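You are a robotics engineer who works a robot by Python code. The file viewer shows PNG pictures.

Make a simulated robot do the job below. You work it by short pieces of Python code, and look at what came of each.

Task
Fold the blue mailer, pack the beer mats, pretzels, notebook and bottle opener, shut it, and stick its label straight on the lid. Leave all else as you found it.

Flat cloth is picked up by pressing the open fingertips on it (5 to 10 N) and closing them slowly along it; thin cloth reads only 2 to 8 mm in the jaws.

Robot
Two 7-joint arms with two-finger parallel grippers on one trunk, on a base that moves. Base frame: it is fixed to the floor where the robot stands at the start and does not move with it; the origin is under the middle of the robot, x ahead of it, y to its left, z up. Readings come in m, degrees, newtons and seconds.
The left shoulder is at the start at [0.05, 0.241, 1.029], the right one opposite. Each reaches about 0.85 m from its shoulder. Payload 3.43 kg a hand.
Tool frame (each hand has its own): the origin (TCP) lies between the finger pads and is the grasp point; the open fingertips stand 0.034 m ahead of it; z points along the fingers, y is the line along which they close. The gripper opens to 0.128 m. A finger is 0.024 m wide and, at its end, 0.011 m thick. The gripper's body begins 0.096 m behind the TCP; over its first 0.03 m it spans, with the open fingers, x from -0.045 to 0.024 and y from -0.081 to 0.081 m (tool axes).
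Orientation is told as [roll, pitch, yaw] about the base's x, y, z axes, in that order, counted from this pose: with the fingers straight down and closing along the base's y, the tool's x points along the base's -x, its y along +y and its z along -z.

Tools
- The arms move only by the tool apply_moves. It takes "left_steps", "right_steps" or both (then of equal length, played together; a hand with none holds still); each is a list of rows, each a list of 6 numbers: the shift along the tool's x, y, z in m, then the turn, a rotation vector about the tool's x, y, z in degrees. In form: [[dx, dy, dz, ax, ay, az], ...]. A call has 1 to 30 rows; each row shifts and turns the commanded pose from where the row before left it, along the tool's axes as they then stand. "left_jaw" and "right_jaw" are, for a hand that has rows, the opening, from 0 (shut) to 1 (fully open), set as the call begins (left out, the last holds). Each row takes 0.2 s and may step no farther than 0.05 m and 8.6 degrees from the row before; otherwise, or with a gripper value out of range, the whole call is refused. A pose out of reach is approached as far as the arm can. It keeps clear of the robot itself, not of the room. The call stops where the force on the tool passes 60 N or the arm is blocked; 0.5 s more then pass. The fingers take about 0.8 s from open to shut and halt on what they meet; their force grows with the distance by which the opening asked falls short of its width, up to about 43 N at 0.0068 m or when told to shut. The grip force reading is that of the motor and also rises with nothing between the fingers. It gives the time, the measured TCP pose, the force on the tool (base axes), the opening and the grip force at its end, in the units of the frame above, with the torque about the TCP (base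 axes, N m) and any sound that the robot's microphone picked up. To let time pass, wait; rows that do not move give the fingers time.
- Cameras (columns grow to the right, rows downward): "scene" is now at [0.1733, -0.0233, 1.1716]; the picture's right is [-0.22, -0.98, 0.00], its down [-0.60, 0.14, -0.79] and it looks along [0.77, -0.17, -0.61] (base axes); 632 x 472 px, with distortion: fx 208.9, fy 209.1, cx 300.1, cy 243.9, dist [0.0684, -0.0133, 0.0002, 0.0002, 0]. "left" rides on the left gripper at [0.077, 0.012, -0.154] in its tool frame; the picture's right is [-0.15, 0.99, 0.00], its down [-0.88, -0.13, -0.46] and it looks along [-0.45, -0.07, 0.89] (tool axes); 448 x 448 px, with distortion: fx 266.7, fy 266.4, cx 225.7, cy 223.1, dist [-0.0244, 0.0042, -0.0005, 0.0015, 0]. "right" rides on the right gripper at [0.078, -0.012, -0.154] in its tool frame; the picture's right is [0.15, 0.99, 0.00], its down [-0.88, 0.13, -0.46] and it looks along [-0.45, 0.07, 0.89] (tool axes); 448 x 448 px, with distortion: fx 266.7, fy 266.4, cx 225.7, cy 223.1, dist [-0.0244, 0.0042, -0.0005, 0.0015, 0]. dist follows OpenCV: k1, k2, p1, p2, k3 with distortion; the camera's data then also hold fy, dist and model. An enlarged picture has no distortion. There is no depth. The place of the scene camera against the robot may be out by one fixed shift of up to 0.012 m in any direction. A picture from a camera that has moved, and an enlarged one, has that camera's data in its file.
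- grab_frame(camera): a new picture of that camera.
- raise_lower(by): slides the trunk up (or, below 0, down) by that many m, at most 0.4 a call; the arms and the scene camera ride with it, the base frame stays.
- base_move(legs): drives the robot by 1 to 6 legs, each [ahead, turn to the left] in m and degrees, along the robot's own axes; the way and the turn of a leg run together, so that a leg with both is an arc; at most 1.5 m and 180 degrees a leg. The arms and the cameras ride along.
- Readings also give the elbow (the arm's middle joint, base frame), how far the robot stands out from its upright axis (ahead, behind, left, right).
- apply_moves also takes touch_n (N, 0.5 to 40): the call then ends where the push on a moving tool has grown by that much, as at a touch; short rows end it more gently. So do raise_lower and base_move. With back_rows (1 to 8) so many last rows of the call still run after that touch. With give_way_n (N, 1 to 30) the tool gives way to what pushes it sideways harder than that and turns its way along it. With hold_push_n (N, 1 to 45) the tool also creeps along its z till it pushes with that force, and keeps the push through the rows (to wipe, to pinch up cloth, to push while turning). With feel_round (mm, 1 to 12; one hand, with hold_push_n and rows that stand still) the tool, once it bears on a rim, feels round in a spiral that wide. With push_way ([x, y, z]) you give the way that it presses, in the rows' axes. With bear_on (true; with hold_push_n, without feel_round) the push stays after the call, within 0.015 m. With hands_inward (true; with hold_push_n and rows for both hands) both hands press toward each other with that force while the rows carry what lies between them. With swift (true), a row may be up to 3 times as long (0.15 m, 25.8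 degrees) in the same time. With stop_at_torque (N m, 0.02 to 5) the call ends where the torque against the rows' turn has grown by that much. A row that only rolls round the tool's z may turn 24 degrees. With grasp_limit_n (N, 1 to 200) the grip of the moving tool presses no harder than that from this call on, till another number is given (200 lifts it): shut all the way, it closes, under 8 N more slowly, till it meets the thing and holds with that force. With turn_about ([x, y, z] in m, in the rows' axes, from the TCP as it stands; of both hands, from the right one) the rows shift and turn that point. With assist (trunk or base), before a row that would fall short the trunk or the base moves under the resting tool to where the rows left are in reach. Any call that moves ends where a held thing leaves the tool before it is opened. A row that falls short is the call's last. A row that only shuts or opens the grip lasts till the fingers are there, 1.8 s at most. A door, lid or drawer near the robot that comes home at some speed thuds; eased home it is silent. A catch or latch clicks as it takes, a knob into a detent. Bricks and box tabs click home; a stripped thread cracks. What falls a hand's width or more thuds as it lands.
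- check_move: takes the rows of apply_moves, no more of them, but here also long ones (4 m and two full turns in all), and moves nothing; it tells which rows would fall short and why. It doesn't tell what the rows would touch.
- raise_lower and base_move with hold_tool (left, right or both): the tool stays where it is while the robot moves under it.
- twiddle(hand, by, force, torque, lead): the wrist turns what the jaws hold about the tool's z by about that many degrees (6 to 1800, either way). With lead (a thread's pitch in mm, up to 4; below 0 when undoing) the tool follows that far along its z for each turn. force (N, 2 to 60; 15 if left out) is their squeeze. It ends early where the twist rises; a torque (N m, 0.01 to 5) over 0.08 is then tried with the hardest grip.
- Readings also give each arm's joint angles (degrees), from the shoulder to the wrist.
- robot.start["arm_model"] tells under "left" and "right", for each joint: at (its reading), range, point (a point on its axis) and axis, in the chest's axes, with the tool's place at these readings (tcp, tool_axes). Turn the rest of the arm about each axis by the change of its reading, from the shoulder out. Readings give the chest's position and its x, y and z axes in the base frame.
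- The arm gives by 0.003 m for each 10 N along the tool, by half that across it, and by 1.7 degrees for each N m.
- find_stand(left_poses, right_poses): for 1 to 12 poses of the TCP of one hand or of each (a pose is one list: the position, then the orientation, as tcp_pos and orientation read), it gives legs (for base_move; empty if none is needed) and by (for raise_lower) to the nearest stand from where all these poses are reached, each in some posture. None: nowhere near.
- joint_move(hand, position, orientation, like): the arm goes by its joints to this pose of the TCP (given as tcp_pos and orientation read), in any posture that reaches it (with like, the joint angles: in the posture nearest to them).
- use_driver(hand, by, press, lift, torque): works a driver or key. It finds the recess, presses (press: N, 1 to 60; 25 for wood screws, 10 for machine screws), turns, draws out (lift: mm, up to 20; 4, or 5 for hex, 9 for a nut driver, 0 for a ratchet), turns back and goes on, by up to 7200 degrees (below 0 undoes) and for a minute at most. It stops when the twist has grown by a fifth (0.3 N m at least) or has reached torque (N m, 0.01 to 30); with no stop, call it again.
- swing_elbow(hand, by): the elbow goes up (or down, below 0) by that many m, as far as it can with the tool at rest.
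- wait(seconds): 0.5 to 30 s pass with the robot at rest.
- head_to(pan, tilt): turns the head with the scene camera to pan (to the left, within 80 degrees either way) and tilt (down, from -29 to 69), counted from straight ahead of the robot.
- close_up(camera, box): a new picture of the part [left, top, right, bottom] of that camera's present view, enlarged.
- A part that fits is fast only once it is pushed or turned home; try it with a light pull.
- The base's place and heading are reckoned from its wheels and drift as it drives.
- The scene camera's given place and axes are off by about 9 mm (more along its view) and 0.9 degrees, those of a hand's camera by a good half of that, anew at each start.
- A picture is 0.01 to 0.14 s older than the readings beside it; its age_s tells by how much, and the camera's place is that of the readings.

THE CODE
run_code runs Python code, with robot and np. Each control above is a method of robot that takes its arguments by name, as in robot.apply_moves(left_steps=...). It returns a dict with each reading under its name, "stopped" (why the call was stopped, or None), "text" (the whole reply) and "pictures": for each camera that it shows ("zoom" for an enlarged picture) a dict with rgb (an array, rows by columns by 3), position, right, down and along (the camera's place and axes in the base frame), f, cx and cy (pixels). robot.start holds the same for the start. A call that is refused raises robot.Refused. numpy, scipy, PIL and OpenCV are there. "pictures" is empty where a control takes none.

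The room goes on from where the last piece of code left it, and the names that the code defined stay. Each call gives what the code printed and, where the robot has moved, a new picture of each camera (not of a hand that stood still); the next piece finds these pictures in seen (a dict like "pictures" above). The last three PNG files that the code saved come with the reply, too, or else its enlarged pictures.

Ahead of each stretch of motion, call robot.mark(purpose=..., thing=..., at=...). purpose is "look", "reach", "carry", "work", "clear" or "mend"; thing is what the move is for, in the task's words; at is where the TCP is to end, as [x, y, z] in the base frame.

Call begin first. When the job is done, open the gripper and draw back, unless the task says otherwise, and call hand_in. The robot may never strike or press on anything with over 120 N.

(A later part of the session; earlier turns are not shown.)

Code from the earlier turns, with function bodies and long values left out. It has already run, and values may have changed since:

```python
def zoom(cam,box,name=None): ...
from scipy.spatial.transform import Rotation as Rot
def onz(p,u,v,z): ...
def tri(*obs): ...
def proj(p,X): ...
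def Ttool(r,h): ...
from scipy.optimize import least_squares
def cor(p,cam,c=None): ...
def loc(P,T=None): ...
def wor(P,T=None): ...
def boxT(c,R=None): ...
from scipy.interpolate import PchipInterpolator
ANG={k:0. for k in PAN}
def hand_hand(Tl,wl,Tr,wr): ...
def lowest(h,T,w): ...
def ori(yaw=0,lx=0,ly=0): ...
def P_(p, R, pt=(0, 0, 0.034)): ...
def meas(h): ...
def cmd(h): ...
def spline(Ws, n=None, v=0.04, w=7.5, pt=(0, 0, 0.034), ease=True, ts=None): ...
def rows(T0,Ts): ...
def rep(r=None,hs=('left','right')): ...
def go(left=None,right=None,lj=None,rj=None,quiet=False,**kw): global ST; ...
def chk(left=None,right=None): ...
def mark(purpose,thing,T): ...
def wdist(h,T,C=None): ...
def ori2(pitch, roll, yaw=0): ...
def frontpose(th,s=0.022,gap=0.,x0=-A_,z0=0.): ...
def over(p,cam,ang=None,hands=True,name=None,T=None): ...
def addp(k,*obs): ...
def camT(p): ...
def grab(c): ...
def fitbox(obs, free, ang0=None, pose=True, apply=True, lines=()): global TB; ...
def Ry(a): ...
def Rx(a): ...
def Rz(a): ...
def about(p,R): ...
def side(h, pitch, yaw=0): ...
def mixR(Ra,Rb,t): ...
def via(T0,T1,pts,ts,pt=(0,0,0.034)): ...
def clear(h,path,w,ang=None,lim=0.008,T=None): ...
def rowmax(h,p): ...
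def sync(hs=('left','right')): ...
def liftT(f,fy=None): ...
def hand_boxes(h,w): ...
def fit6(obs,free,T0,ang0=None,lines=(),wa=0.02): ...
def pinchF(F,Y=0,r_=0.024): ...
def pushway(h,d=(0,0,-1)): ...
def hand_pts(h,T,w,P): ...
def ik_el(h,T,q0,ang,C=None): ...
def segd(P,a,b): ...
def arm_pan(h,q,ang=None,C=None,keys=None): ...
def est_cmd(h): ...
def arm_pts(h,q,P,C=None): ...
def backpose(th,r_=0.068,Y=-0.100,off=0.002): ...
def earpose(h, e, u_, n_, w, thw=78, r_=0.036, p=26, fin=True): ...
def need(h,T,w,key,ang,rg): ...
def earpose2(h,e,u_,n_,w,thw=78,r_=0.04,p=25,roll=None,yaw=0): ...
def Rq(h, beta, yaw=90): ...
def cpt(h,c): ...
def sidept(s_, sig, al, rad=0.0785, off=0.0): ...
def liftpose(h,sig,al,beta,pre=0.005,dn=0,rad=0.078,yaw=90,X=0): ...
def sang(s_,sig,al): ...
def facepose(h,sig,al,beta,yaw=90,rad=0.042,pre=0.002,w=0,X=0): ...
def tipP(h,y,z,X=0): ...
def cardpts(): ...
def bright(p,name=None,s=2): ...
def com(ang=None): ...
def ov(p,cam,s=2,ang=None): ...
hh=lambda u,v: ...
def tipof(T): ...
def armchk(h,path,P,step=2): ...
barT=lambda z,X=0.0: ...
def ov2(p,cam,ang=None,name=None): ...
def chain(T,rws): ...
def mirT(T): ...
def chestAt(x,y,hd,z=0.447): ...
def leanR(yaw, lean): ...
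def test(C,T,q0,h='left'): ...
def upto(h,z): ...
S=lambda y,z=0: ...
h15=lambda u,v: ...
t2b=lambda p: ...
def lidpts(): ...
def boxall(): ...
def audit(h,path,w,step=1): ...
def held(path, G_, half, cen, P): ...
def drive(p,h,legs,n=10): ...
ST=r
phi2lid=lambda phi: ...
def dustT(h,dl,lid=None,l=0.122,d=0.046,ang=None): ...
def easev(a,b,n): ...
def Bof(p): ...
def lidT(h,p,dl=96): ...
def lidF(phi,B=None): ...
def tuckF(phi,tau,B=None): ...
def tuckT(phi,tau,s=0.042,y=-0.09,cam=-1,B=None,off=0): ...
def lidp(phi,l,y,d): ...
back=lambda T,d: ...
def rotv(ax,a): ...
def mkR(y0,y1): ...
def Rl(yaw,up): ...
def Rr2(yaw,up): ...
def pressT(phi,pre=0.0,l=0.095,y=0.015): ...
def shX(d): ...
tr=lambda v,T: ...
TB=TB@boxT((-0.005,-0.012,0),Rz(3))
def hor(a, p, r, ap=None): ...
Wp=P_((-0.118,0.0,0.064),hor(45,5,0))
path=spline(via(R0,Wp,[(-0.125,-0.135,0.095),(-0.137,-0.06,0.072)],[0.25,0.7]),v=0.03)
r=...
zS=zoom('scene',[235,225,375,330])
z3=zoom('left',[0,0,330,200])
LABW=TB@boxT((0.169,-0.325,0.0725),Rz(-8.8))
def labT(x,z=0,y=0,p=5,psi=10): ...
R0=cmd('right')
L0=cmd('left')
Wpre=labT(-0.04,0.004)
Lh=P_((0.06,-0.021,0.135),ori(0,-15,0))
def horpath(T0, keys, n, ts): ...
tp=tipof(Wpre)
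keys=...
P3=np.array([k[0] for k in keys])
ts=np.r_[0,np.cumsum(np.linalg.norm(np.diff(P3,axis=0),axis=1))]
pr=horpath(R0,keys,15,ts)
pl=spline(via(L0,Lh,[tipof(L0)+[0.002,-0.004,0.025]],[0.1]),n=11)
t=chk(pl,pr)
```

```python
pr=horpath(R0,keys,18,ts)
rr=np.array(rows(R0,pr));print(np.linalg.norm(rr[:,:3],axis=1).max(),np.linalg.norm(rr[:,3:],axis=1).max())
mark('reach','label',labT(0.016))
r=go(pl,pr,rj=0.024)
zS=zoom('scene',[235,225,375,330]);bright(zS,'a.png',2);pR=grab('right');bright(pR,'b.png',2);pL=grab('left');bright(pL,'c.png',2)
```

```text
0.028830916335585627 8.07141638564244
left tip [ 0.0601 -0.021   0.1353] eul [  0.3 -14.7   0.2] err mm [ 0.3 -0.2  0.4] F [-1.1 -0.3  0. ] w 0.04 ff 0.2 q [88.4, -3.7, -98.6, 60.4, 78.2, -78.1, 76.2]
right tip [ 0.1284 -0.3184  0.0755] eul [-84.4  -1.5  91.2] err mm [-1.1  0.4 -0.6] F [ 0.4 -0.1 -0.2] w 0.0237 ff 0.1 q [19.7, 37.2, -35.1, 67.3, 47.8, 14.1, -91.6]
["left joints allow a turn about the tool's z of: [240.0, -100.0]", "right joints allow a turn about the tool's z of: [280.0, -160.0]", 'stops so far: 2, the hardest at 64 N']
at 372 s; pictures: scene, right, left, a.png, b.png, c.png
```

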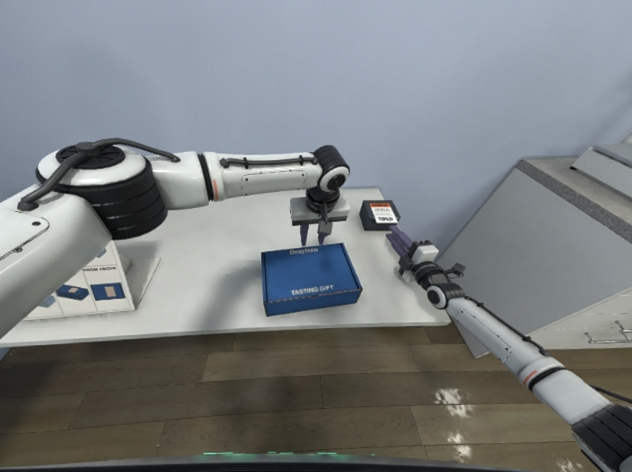

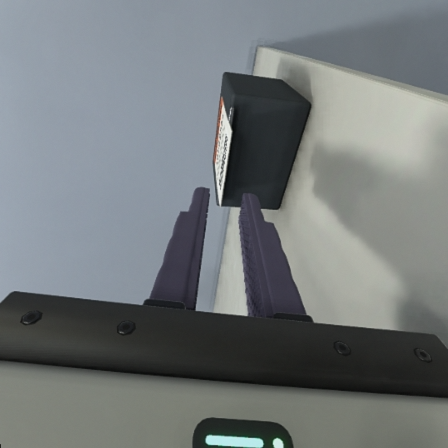

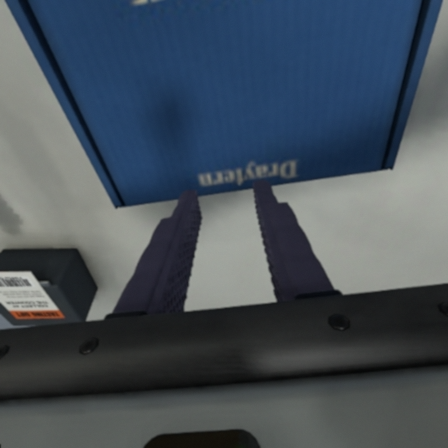

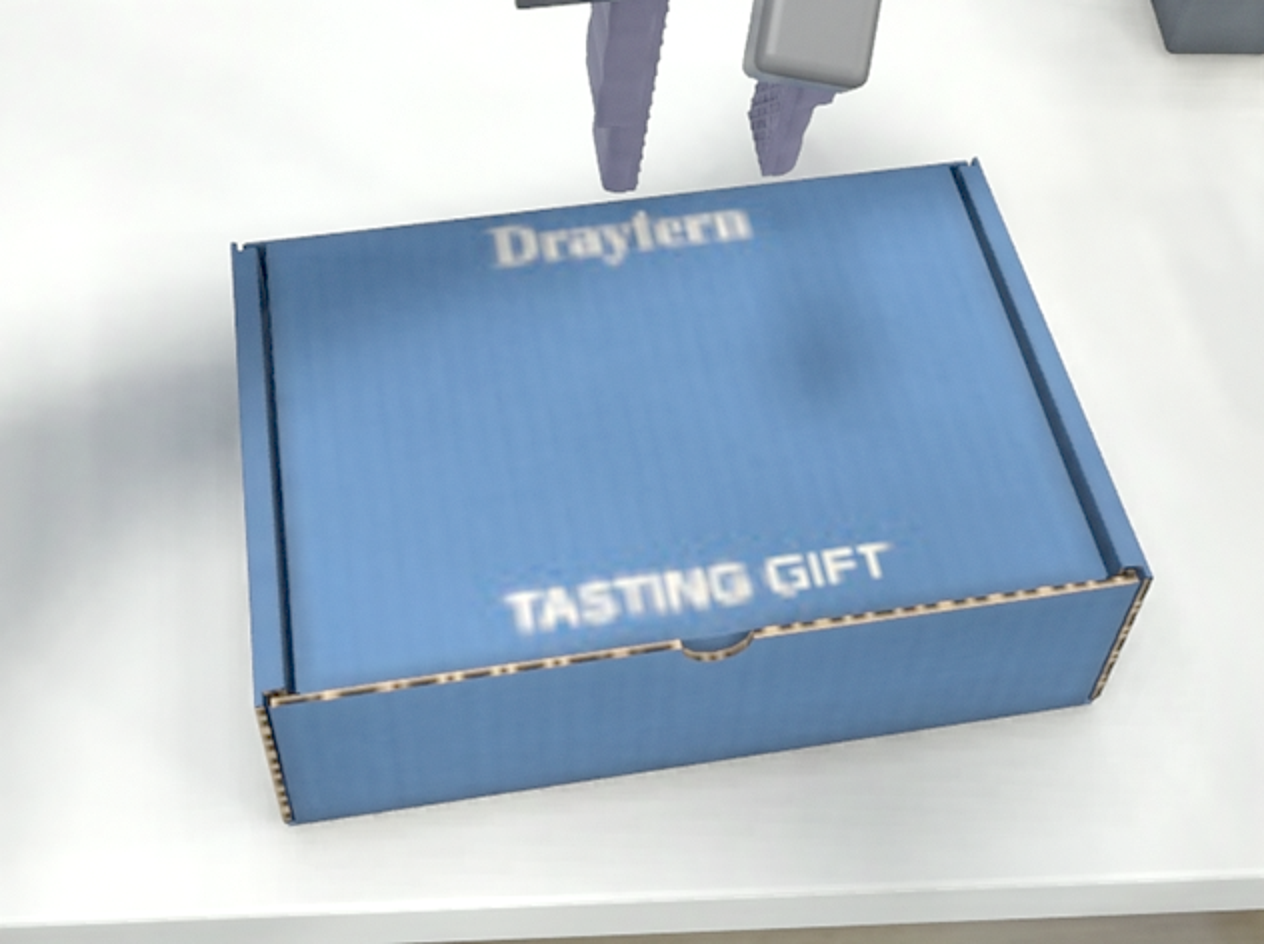

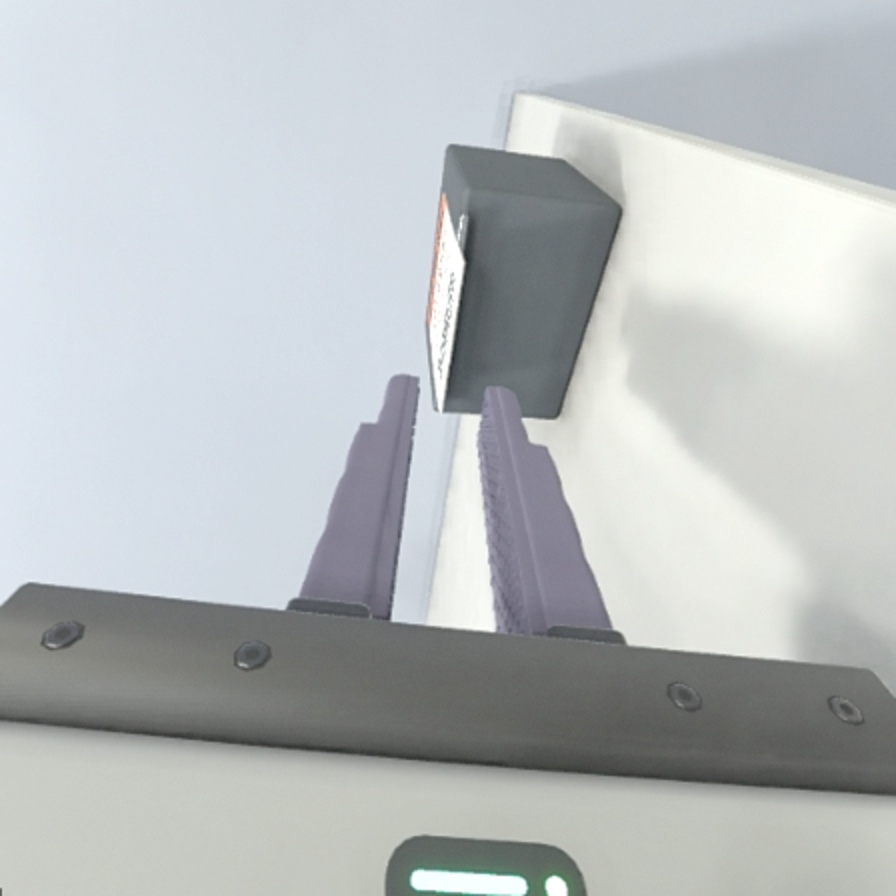

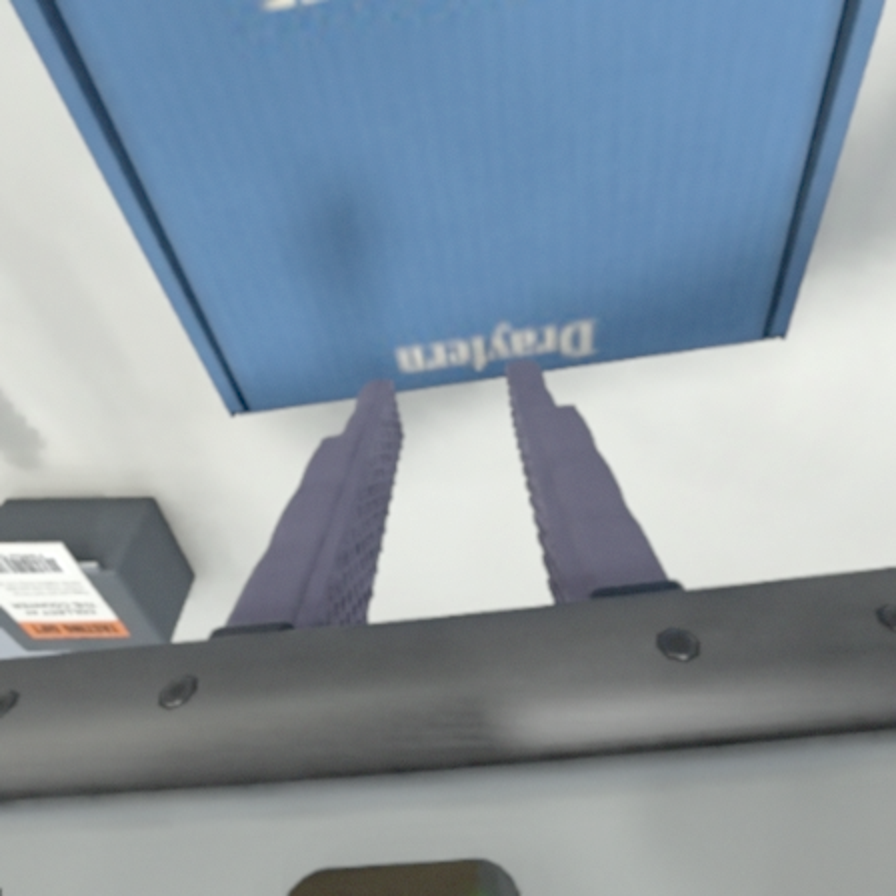

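```python
zr=zoom('right',[165,85,295,215]);bright(zr,'a.png',2)
zl2=zoom('scene',[355,192,425,250]);bright(zl2,'b.png',2)
```

```text
at 372 s; pictures: a.png, b.png
```

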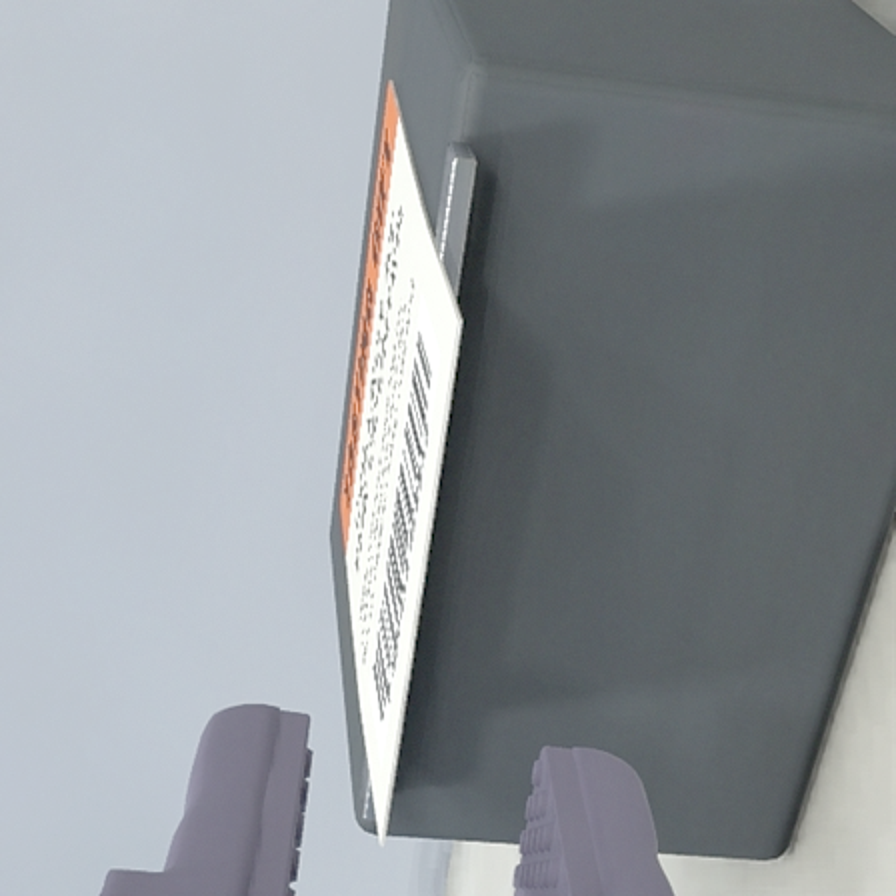

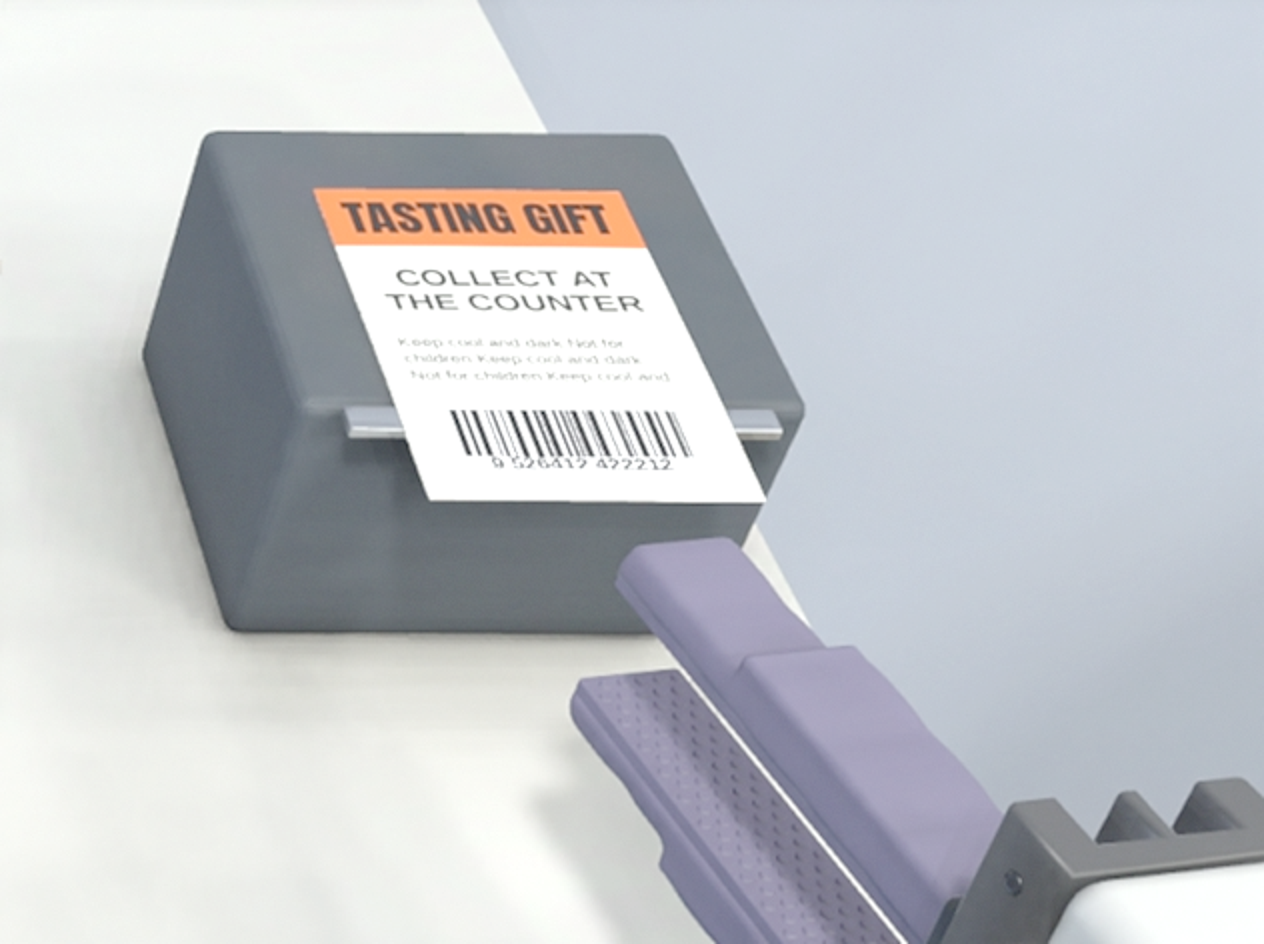

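```python
qs=cor(zl2,'scene');qr=cor(zr,'right')
cs=[(313,188),(620,191),(767,502),(429,499)];cr=[(341,520),(390,81),(460,320),(381,845)]
C=[]
for a,b in zip(cs,cr):
    X,e=tri((qs,*hh(*a)),(qr,*hh(*b)));C.append(X);print(np.round(loc(X,LABW),4),e)
# rigid fit of a 0.1143 x 0.0762 rectangle
M=np.array([[0.1143,0.0381,0],[0.1143,-0.0381,0],[0,-0.0381,0],[0,0.0381,0]])
def fitrect(T0,obs,free6=False):
    def mk(x):return T0@boxT(x[:3],Rot.from_rotvec(np.radians([x[4],x[5],x[3]] if free6 else [0,0,x[3]])).as_matrix())
    def res(x):
        T=mk(x);o=[]
        for q,i,uv in obs:
            X=wor(M[i],T);o+=list((proj(q,X)[0]-uv)*np.linalg.norm(X-q['position'])/q['f']*1000)
        return np.array(o)
    s_=least_squares(res,np.zeros(6 if free6 else 4),x_scale=[.001]*3+[.3]*(3 if free6 else 1));print(s_.x.round(4),s_.fun.round(1));return mk(s_.x)
o_s=[(qs,i,np.array(hh(*a))) for i,a in enumerate(cs)];o_r=[(qr,i,np.array(hh(*a))) for i,a in enumerate(cr)]
Ta=fitrect(LABW,o_s+o_r);Tb=fitrect(LABW,o_r);Tc=fitrect(LABW,o_s+o_r,True)
# bar's front edge
for uv in ((475,158),):
    print('bar',loc(onz(qs,*hh(781,436),Ta[2,3]-0.002),Ta).round(4),loc(onz(qs,*hh(350,436),Ta[2,3]-0.002),Ta).round(4))
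print('tip in label frame',loc(wor((0,0,0.034),Ttool(ST,'right')),Ta).round(4))
```

```text
[ 0.1162  0.0367 -0.001 ] [0.0002, 0.0002]
[ 0.1181 -0.0411 -0.0016] [0.0012, 0.0012]
[ 0.0038 -0.0414 -0.0025] [0.0008, 0.0008]
[ 0.0041  0.0352 -0.0025] [0.0009, 0.0009]
[ 0.0034 -0.003  -0.0019  0.3348] [ 0.6 -0.2  0.2 -0.5  0.6 -1.1  1.1 -0.7  1.1 -1.3  1.1  2.  -0.   1.   0.2  1. ]
[-0.0001 -0.0057 -0.0008  0.9118] [ 0.4 -1.1  0.4  0.9 -0.5 -0.8 -0.3  1. ]
[ 0.0035 -0.0031 -0.0024  0.3994  0.0525 -0.4524] [ 0.6 -0.6  0.3 -0.9  0.5 -0.7  1.1 -0.3  0.7 -1.3  0.7  2.   0.5  0.9  0.6  1. ]
bar [ 0.0236 -0.0492 -0.002 ] [ 0.0229  0.051  -0.002 ]
tip in label frame [-0.0446  0.0035  0.0049]
at 372 s; pictures: none, as the robot has not moved
```

```python
LABW=Ta.copy()
R0=cmd('right');Wg=labT(0.0148,0.0008,0.0,p=3)
pr=spline([R0,Wg],n=5)
print(chk(None,pr),lowest('right',Wg,0.024))
mark('reach','label',Wg)
r=go(None,pr,touch_n=6)
print('tip in label frame',loc(wor((0,0,0.034),Ttool(ST,'right')),LABW).round(4))
zr=zoom('right',[165,110,295,240]);bright(zr,'a.png',2)
zl3=zoom('scene',[355,192,425,250]);bright(zl3,'b.png',2)
```

```text
every row is in reach (0.014, 'body')
right tip [ 0.1847 -0.3289  0.0678] eul [-86.7  -1.1  91.9] err mm [-1.9  1.6 -3.3] F [ 0.6 -0.1 -0.7] w 0.0237 ff 0.0 q [36.9, 30.8, -51.9, 41.9, 40.2, 26.2, -75.4]
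["right joints allow a turn about the tool's z of: [260.0, -140.0]", 'stops so far: 2, the hardest at 64 N']
tip in label frame [ 0.0126  0.0015 -0.0028]
at 374 s; pictures: scene, right, a.png, b.png
```

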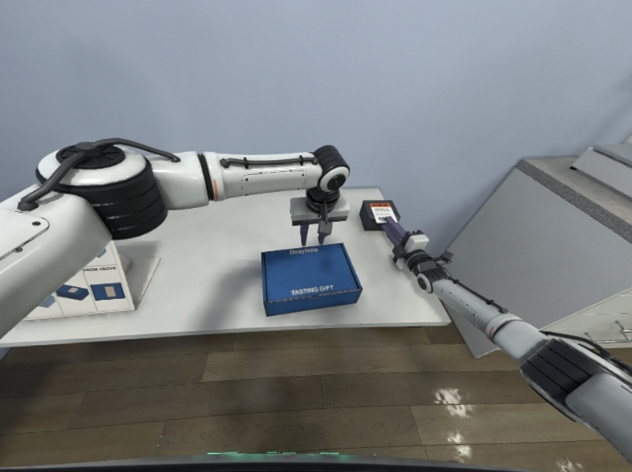

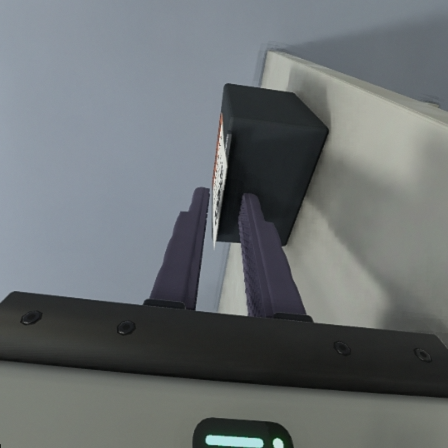

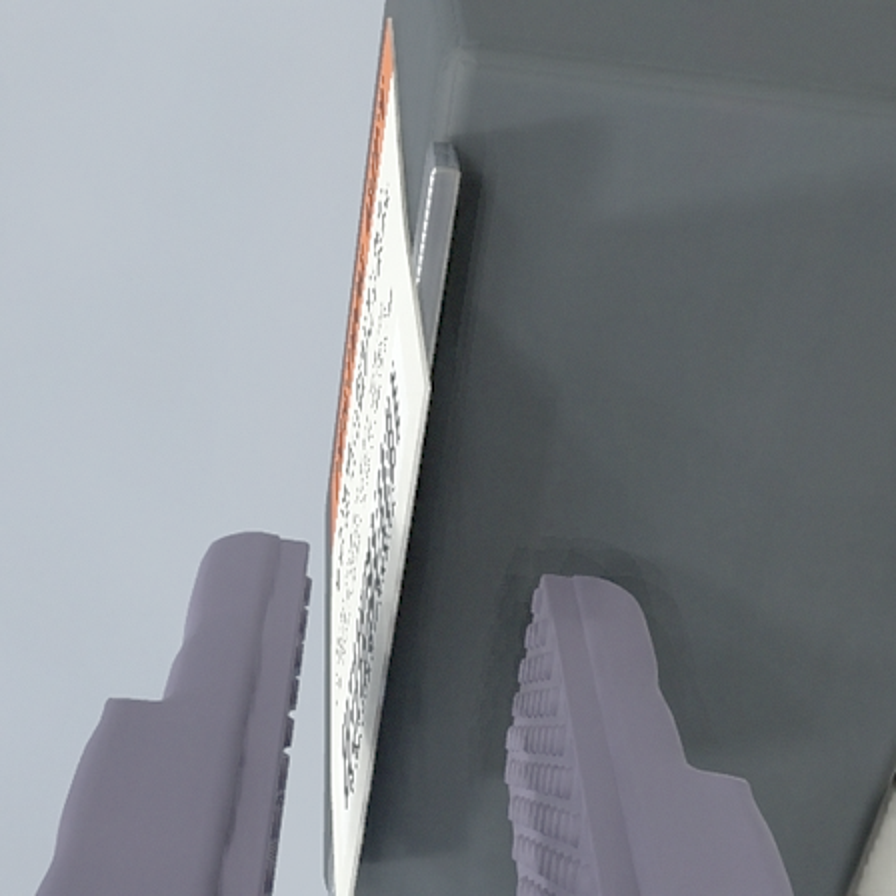

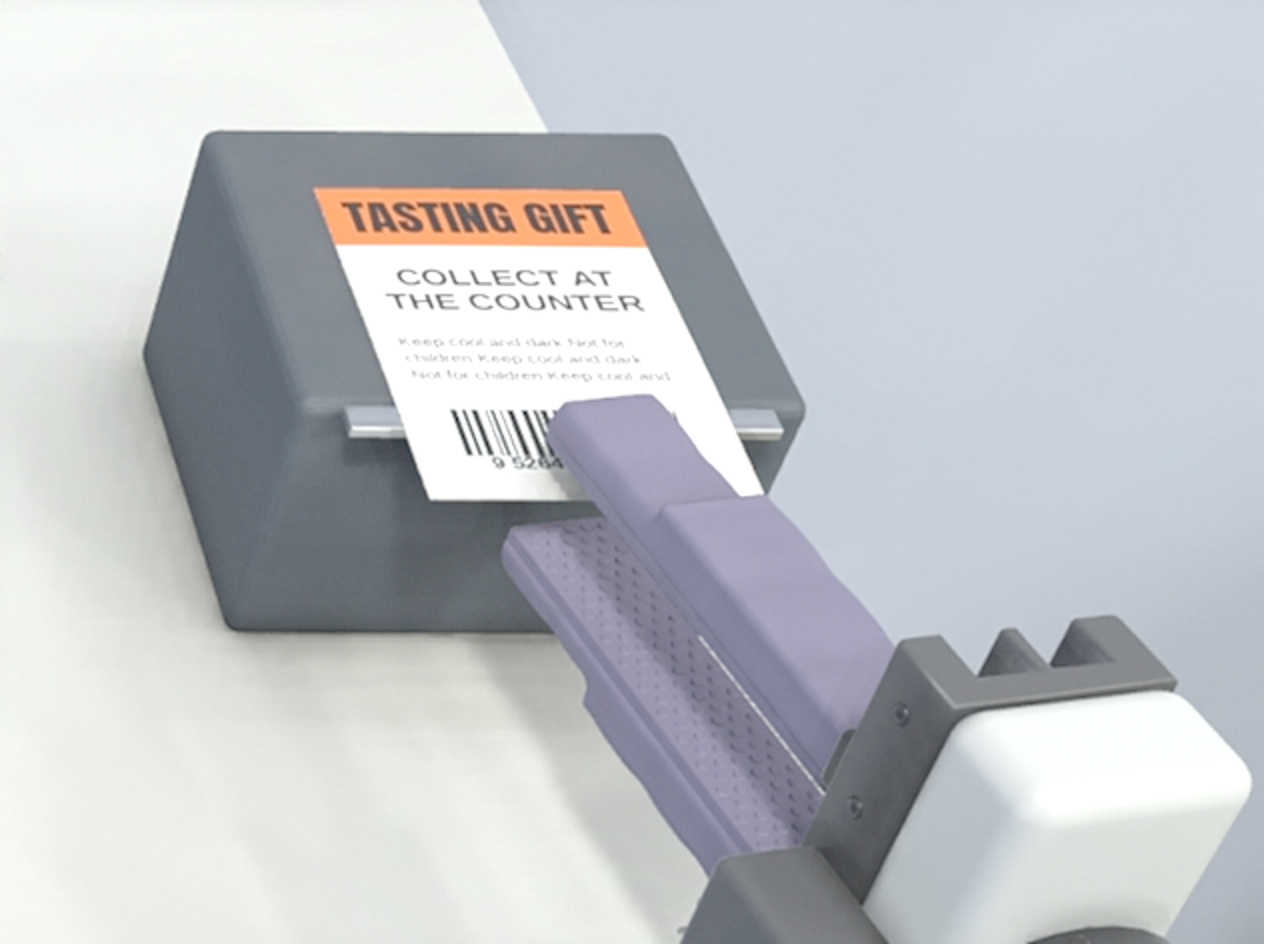

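```python
R0=cmd('right');Rl=(np.linalg.inv(TB)@LABW)[:3,:3]
W1=tr(Rl@np.array([0.0025,0,0.0038]),R0)
r=go(None,[W1],rj=0.016,quiet=True)
print('tip in label frame',loc(wor((0,0,0.034),Ttool(ST,'right')),LABW).round(4))
mark('work','label',W1)
r=go(None,None,rj=0.0) if False else go(None,[W1],rj=0.0)
print('tip in label frame',loc(wor((0,0,0.034),Ttool(ST,'right')),LABW).round(4),r['right_moment'])
zr=zoom('right',[165,110,295,240]);bright(zr,'a.png',2)
zl3=zoom('scene',[355,192,425,250]);bright(zl3,'b.png',2)
```

```text
tip in label frame [0.015  0.0022 0.0016]
right tip [ 0.1882 -0.3298  0.0731] eul [-86.9  -0.9  92. ] err mm [-0.9  1.  -2. ] F [-0.6  0.6  1.6] w 0.0001 ff 42.5 q [37.2, 30.9, -51.7, 42.3, 40.2, 25.6, -75.6]
['left_mean force: [-0.17, 0.08, 0.11]', 'right_mean force: [-0.34, -0.18, 1.09]', "right joints allow a turn about the tool's z of: [260.0, -140.0]", 'stops so far: 2, the hardest at 64 N']
tip in label frame [0.0162 0.0011 0.0025] [-0.11, -0.16, 0.02]
at 376 s; pictures: scene, right, a.png, b.png
```

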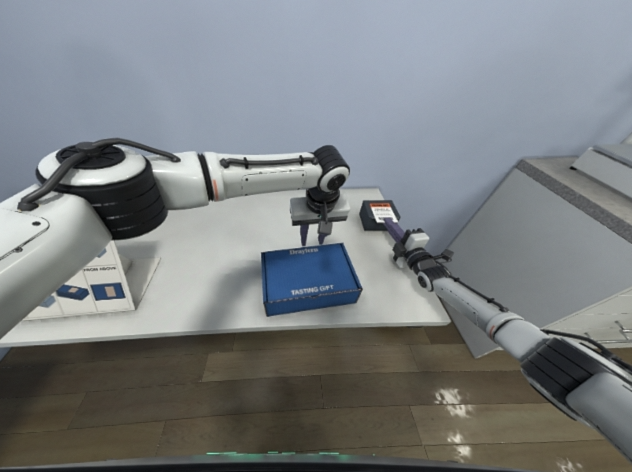

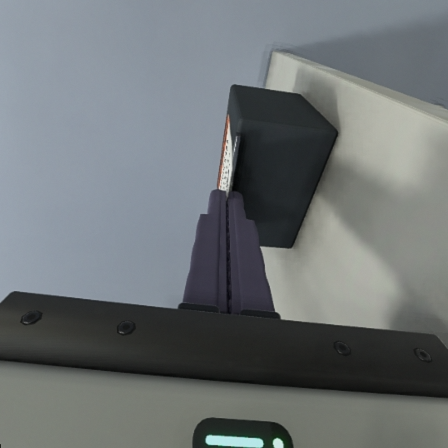

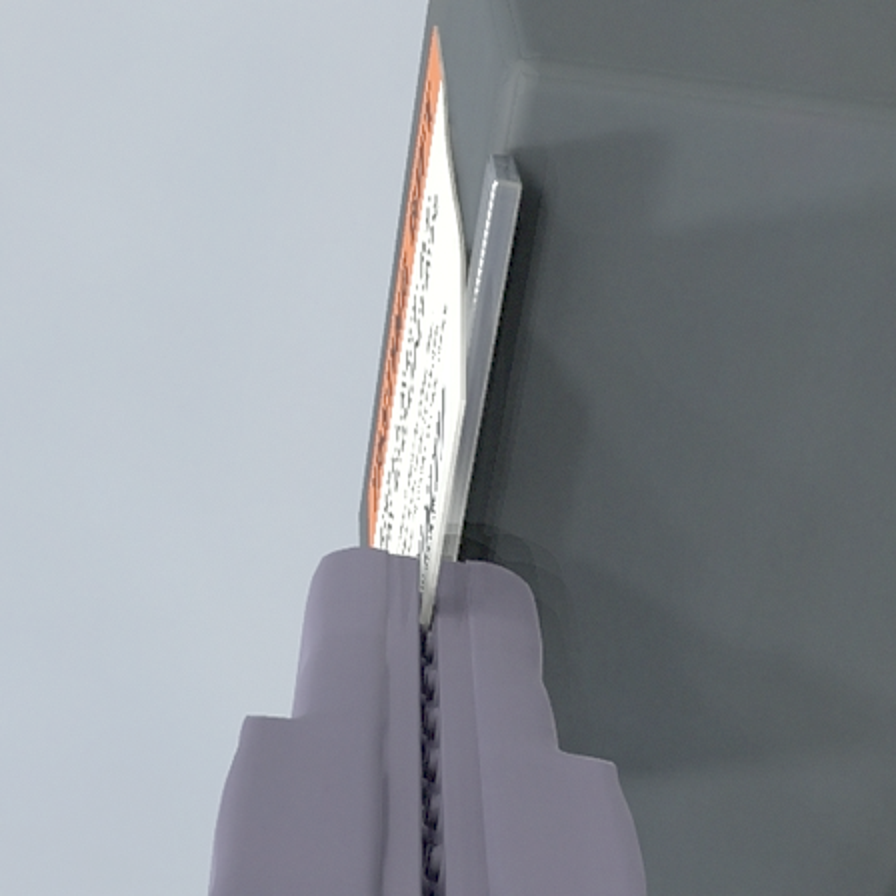

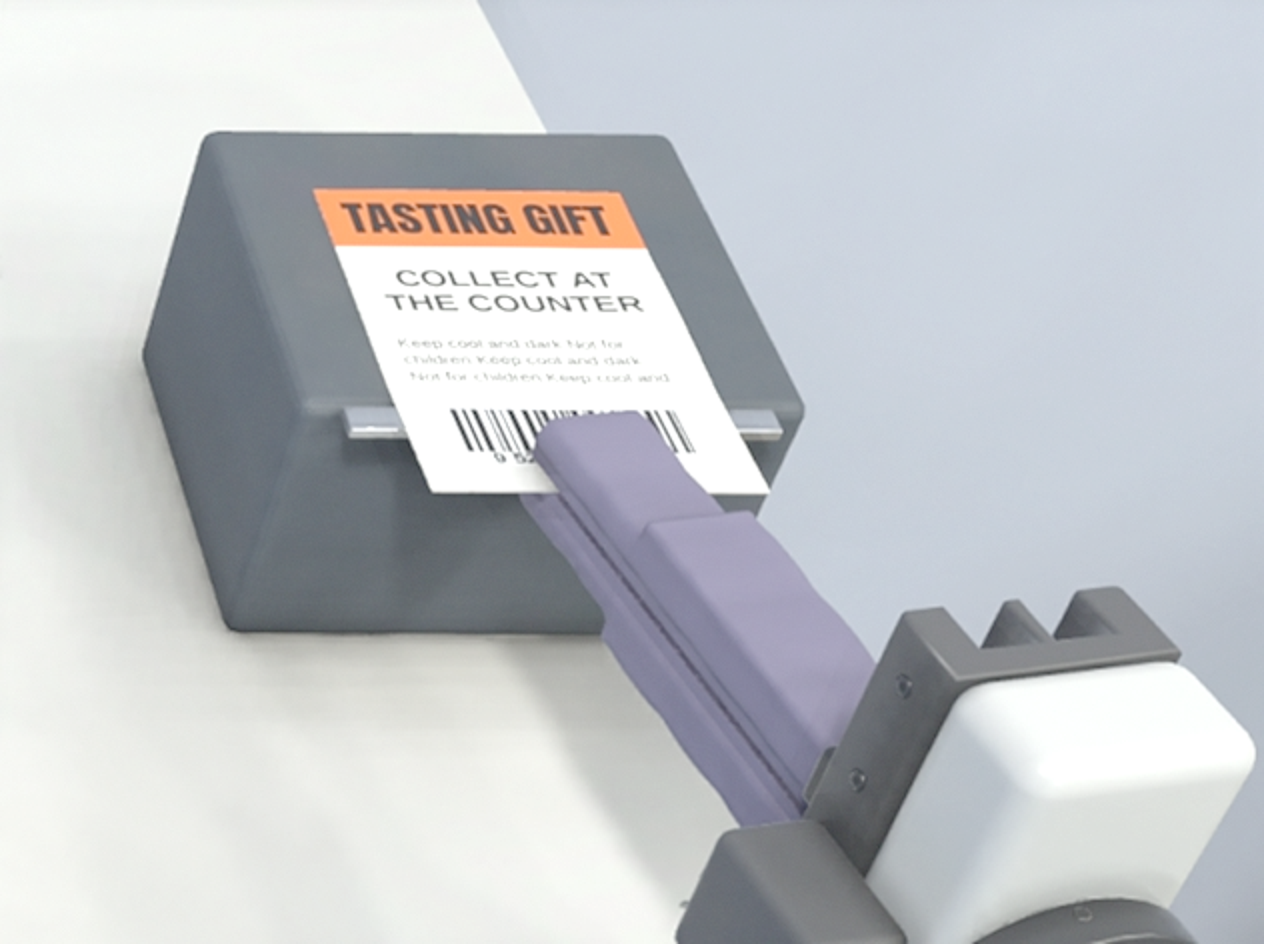

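```python
Tgrasp=Ttool(ST,'right').copy()
R0=cmd('right')
pr=[tr(Rl@np.array([-x,0,z]),R0) for x,z in ((0.0005,0.003),(0.002,0.007),(0.004,0.012),(0.007,0.017),(0.011,0.022),(0.015,0.027),(0.018,0.030))]
mark('carry','label',pr[-1])
r=go(None,pr,touch_n=5)
print(r['right_moment'])
zr=zoom('right',[165,80,325,240]);bright(zr,'a.png',2)
zl3=zoom('scene',[355,188,425,246]);bright(zl3,'b.png',2)
```

```text
right tip [ 0.1703 -0.3275  0.1025] eul [-86.5  -1.2  92. ] err mm [-0.9  0.6 -2.3] F [-0.4 -0.4 -0.3] w 0.0001 ff 43.1 q [30.0, 36.1, -42.2, 58.6, 43.3, 16.7, -83.1]
["right joints allow a turn about the tool's z of: [270.0, -160.0]", 'stops so far: 2, the hardest at 64 N']
[0.01, -0.01, 0.02]
at 378 s; pictures: scene, right, a.png, b.png
```

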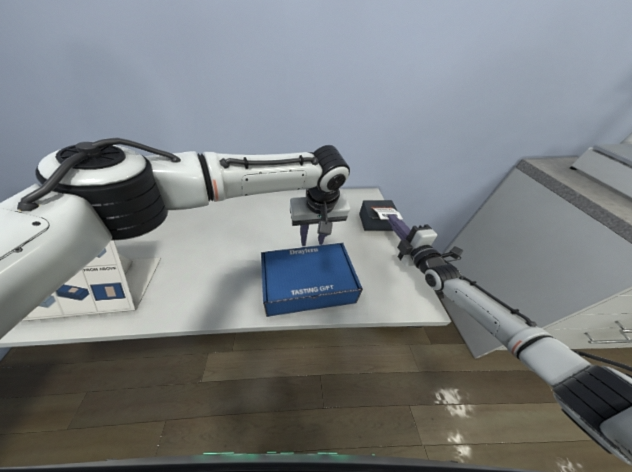

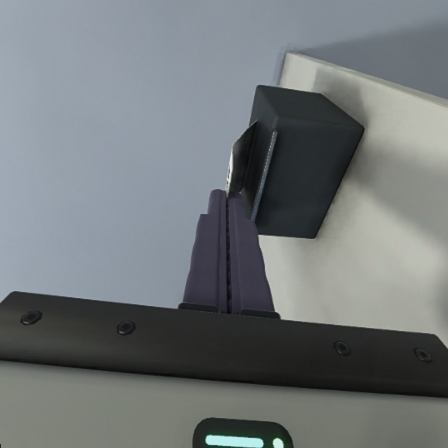

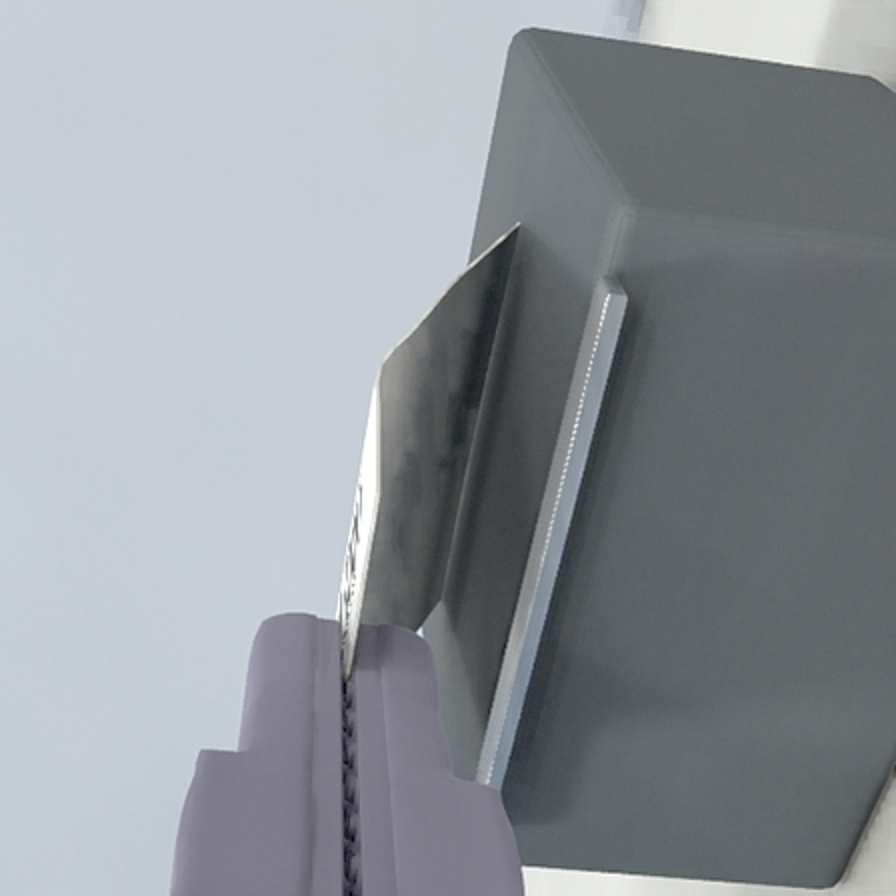

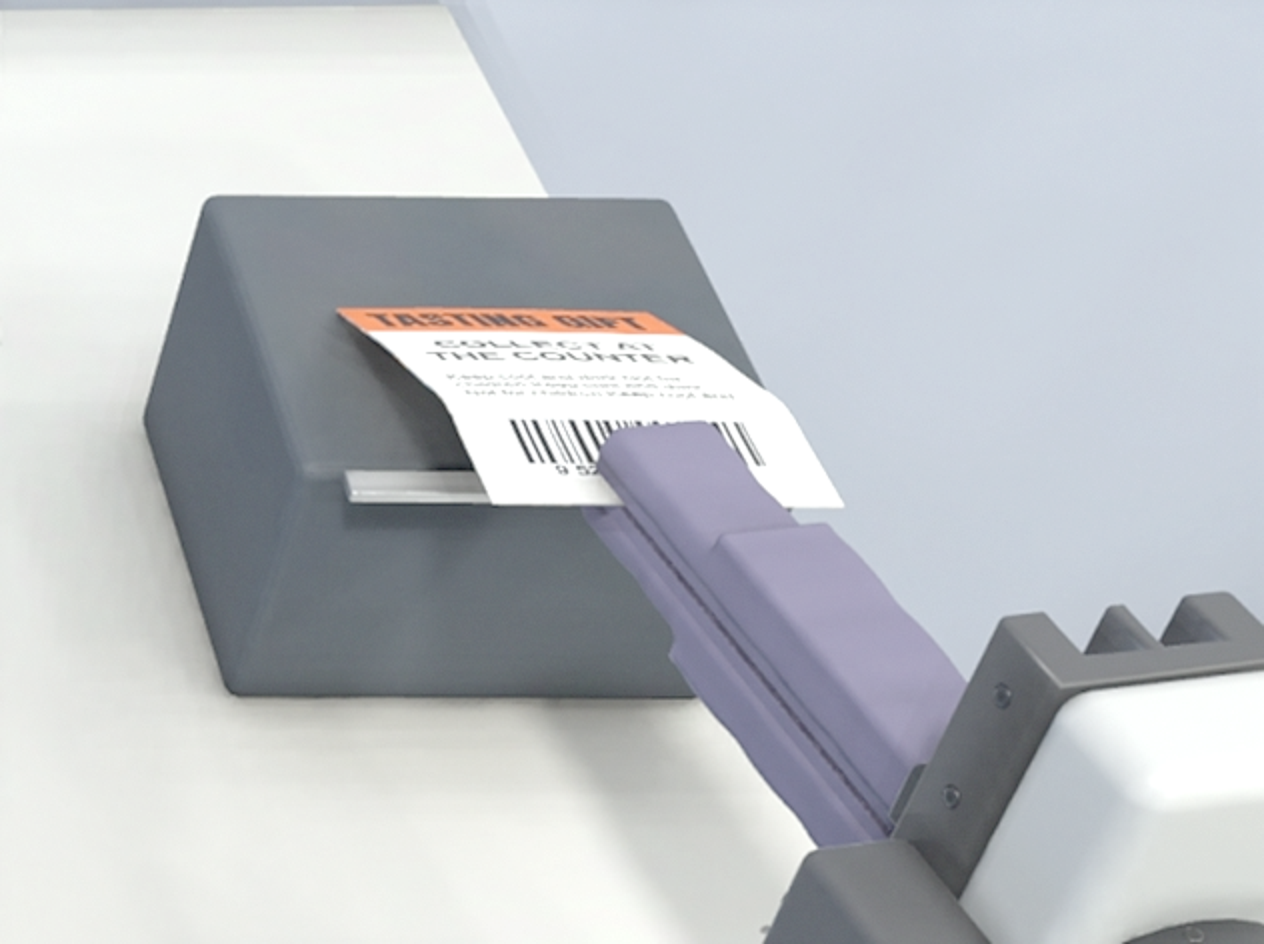

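```python
R0=cmd('right')
W1=P_((0.04,-0.215,0.165),hor(6,3,90,-4))
pr=spline(via(R0,W1,[(0.145,-0.315,0.14)],[0.2]),v=0.03)
print(len(pr),chk(None,pr))
mark('carry','label',P_((-0.04,-0.021,0.10),hor(10,12,90,0)))
r=go(None,pr)
zr=zoom('right',[165,80,345,260]);bright(zr,'a.png',2)
pS=grab('scene');uv=proj(cor(pS,'scene'),wor(tipof(W1)+[0.035,0,-0.02]))[0];print(uv)
zl3=zoom('scene',[uv[0]-40,uv[1]-30,uv[0]+40,uv[1]+30]);bright(zl3,'b.png',2)
zL=zoom('left',[0,60,200,260]);bright(zL,'c.png',2)
```

```text
8 every row is in reach
right tip [ 0.0405 -0.2139  0.1649] eul [-86.4  -0.9  96. ] err mm [0.5 1.1 0.2] F [0.  0.4 0. ] w 0.0 ff 42.9 q [-7.8, 24.8, -5.8, 108.1, 38.6, -10.3, -104.0]
["right joints allow a turn about the tool's z of: [110.0, -200.0]", 'stops so far: 2, the hardest at 64 N']
[373.9476 228.7636]
at 380 s; pictures: scene, right, a.png, b.png, c.png
```

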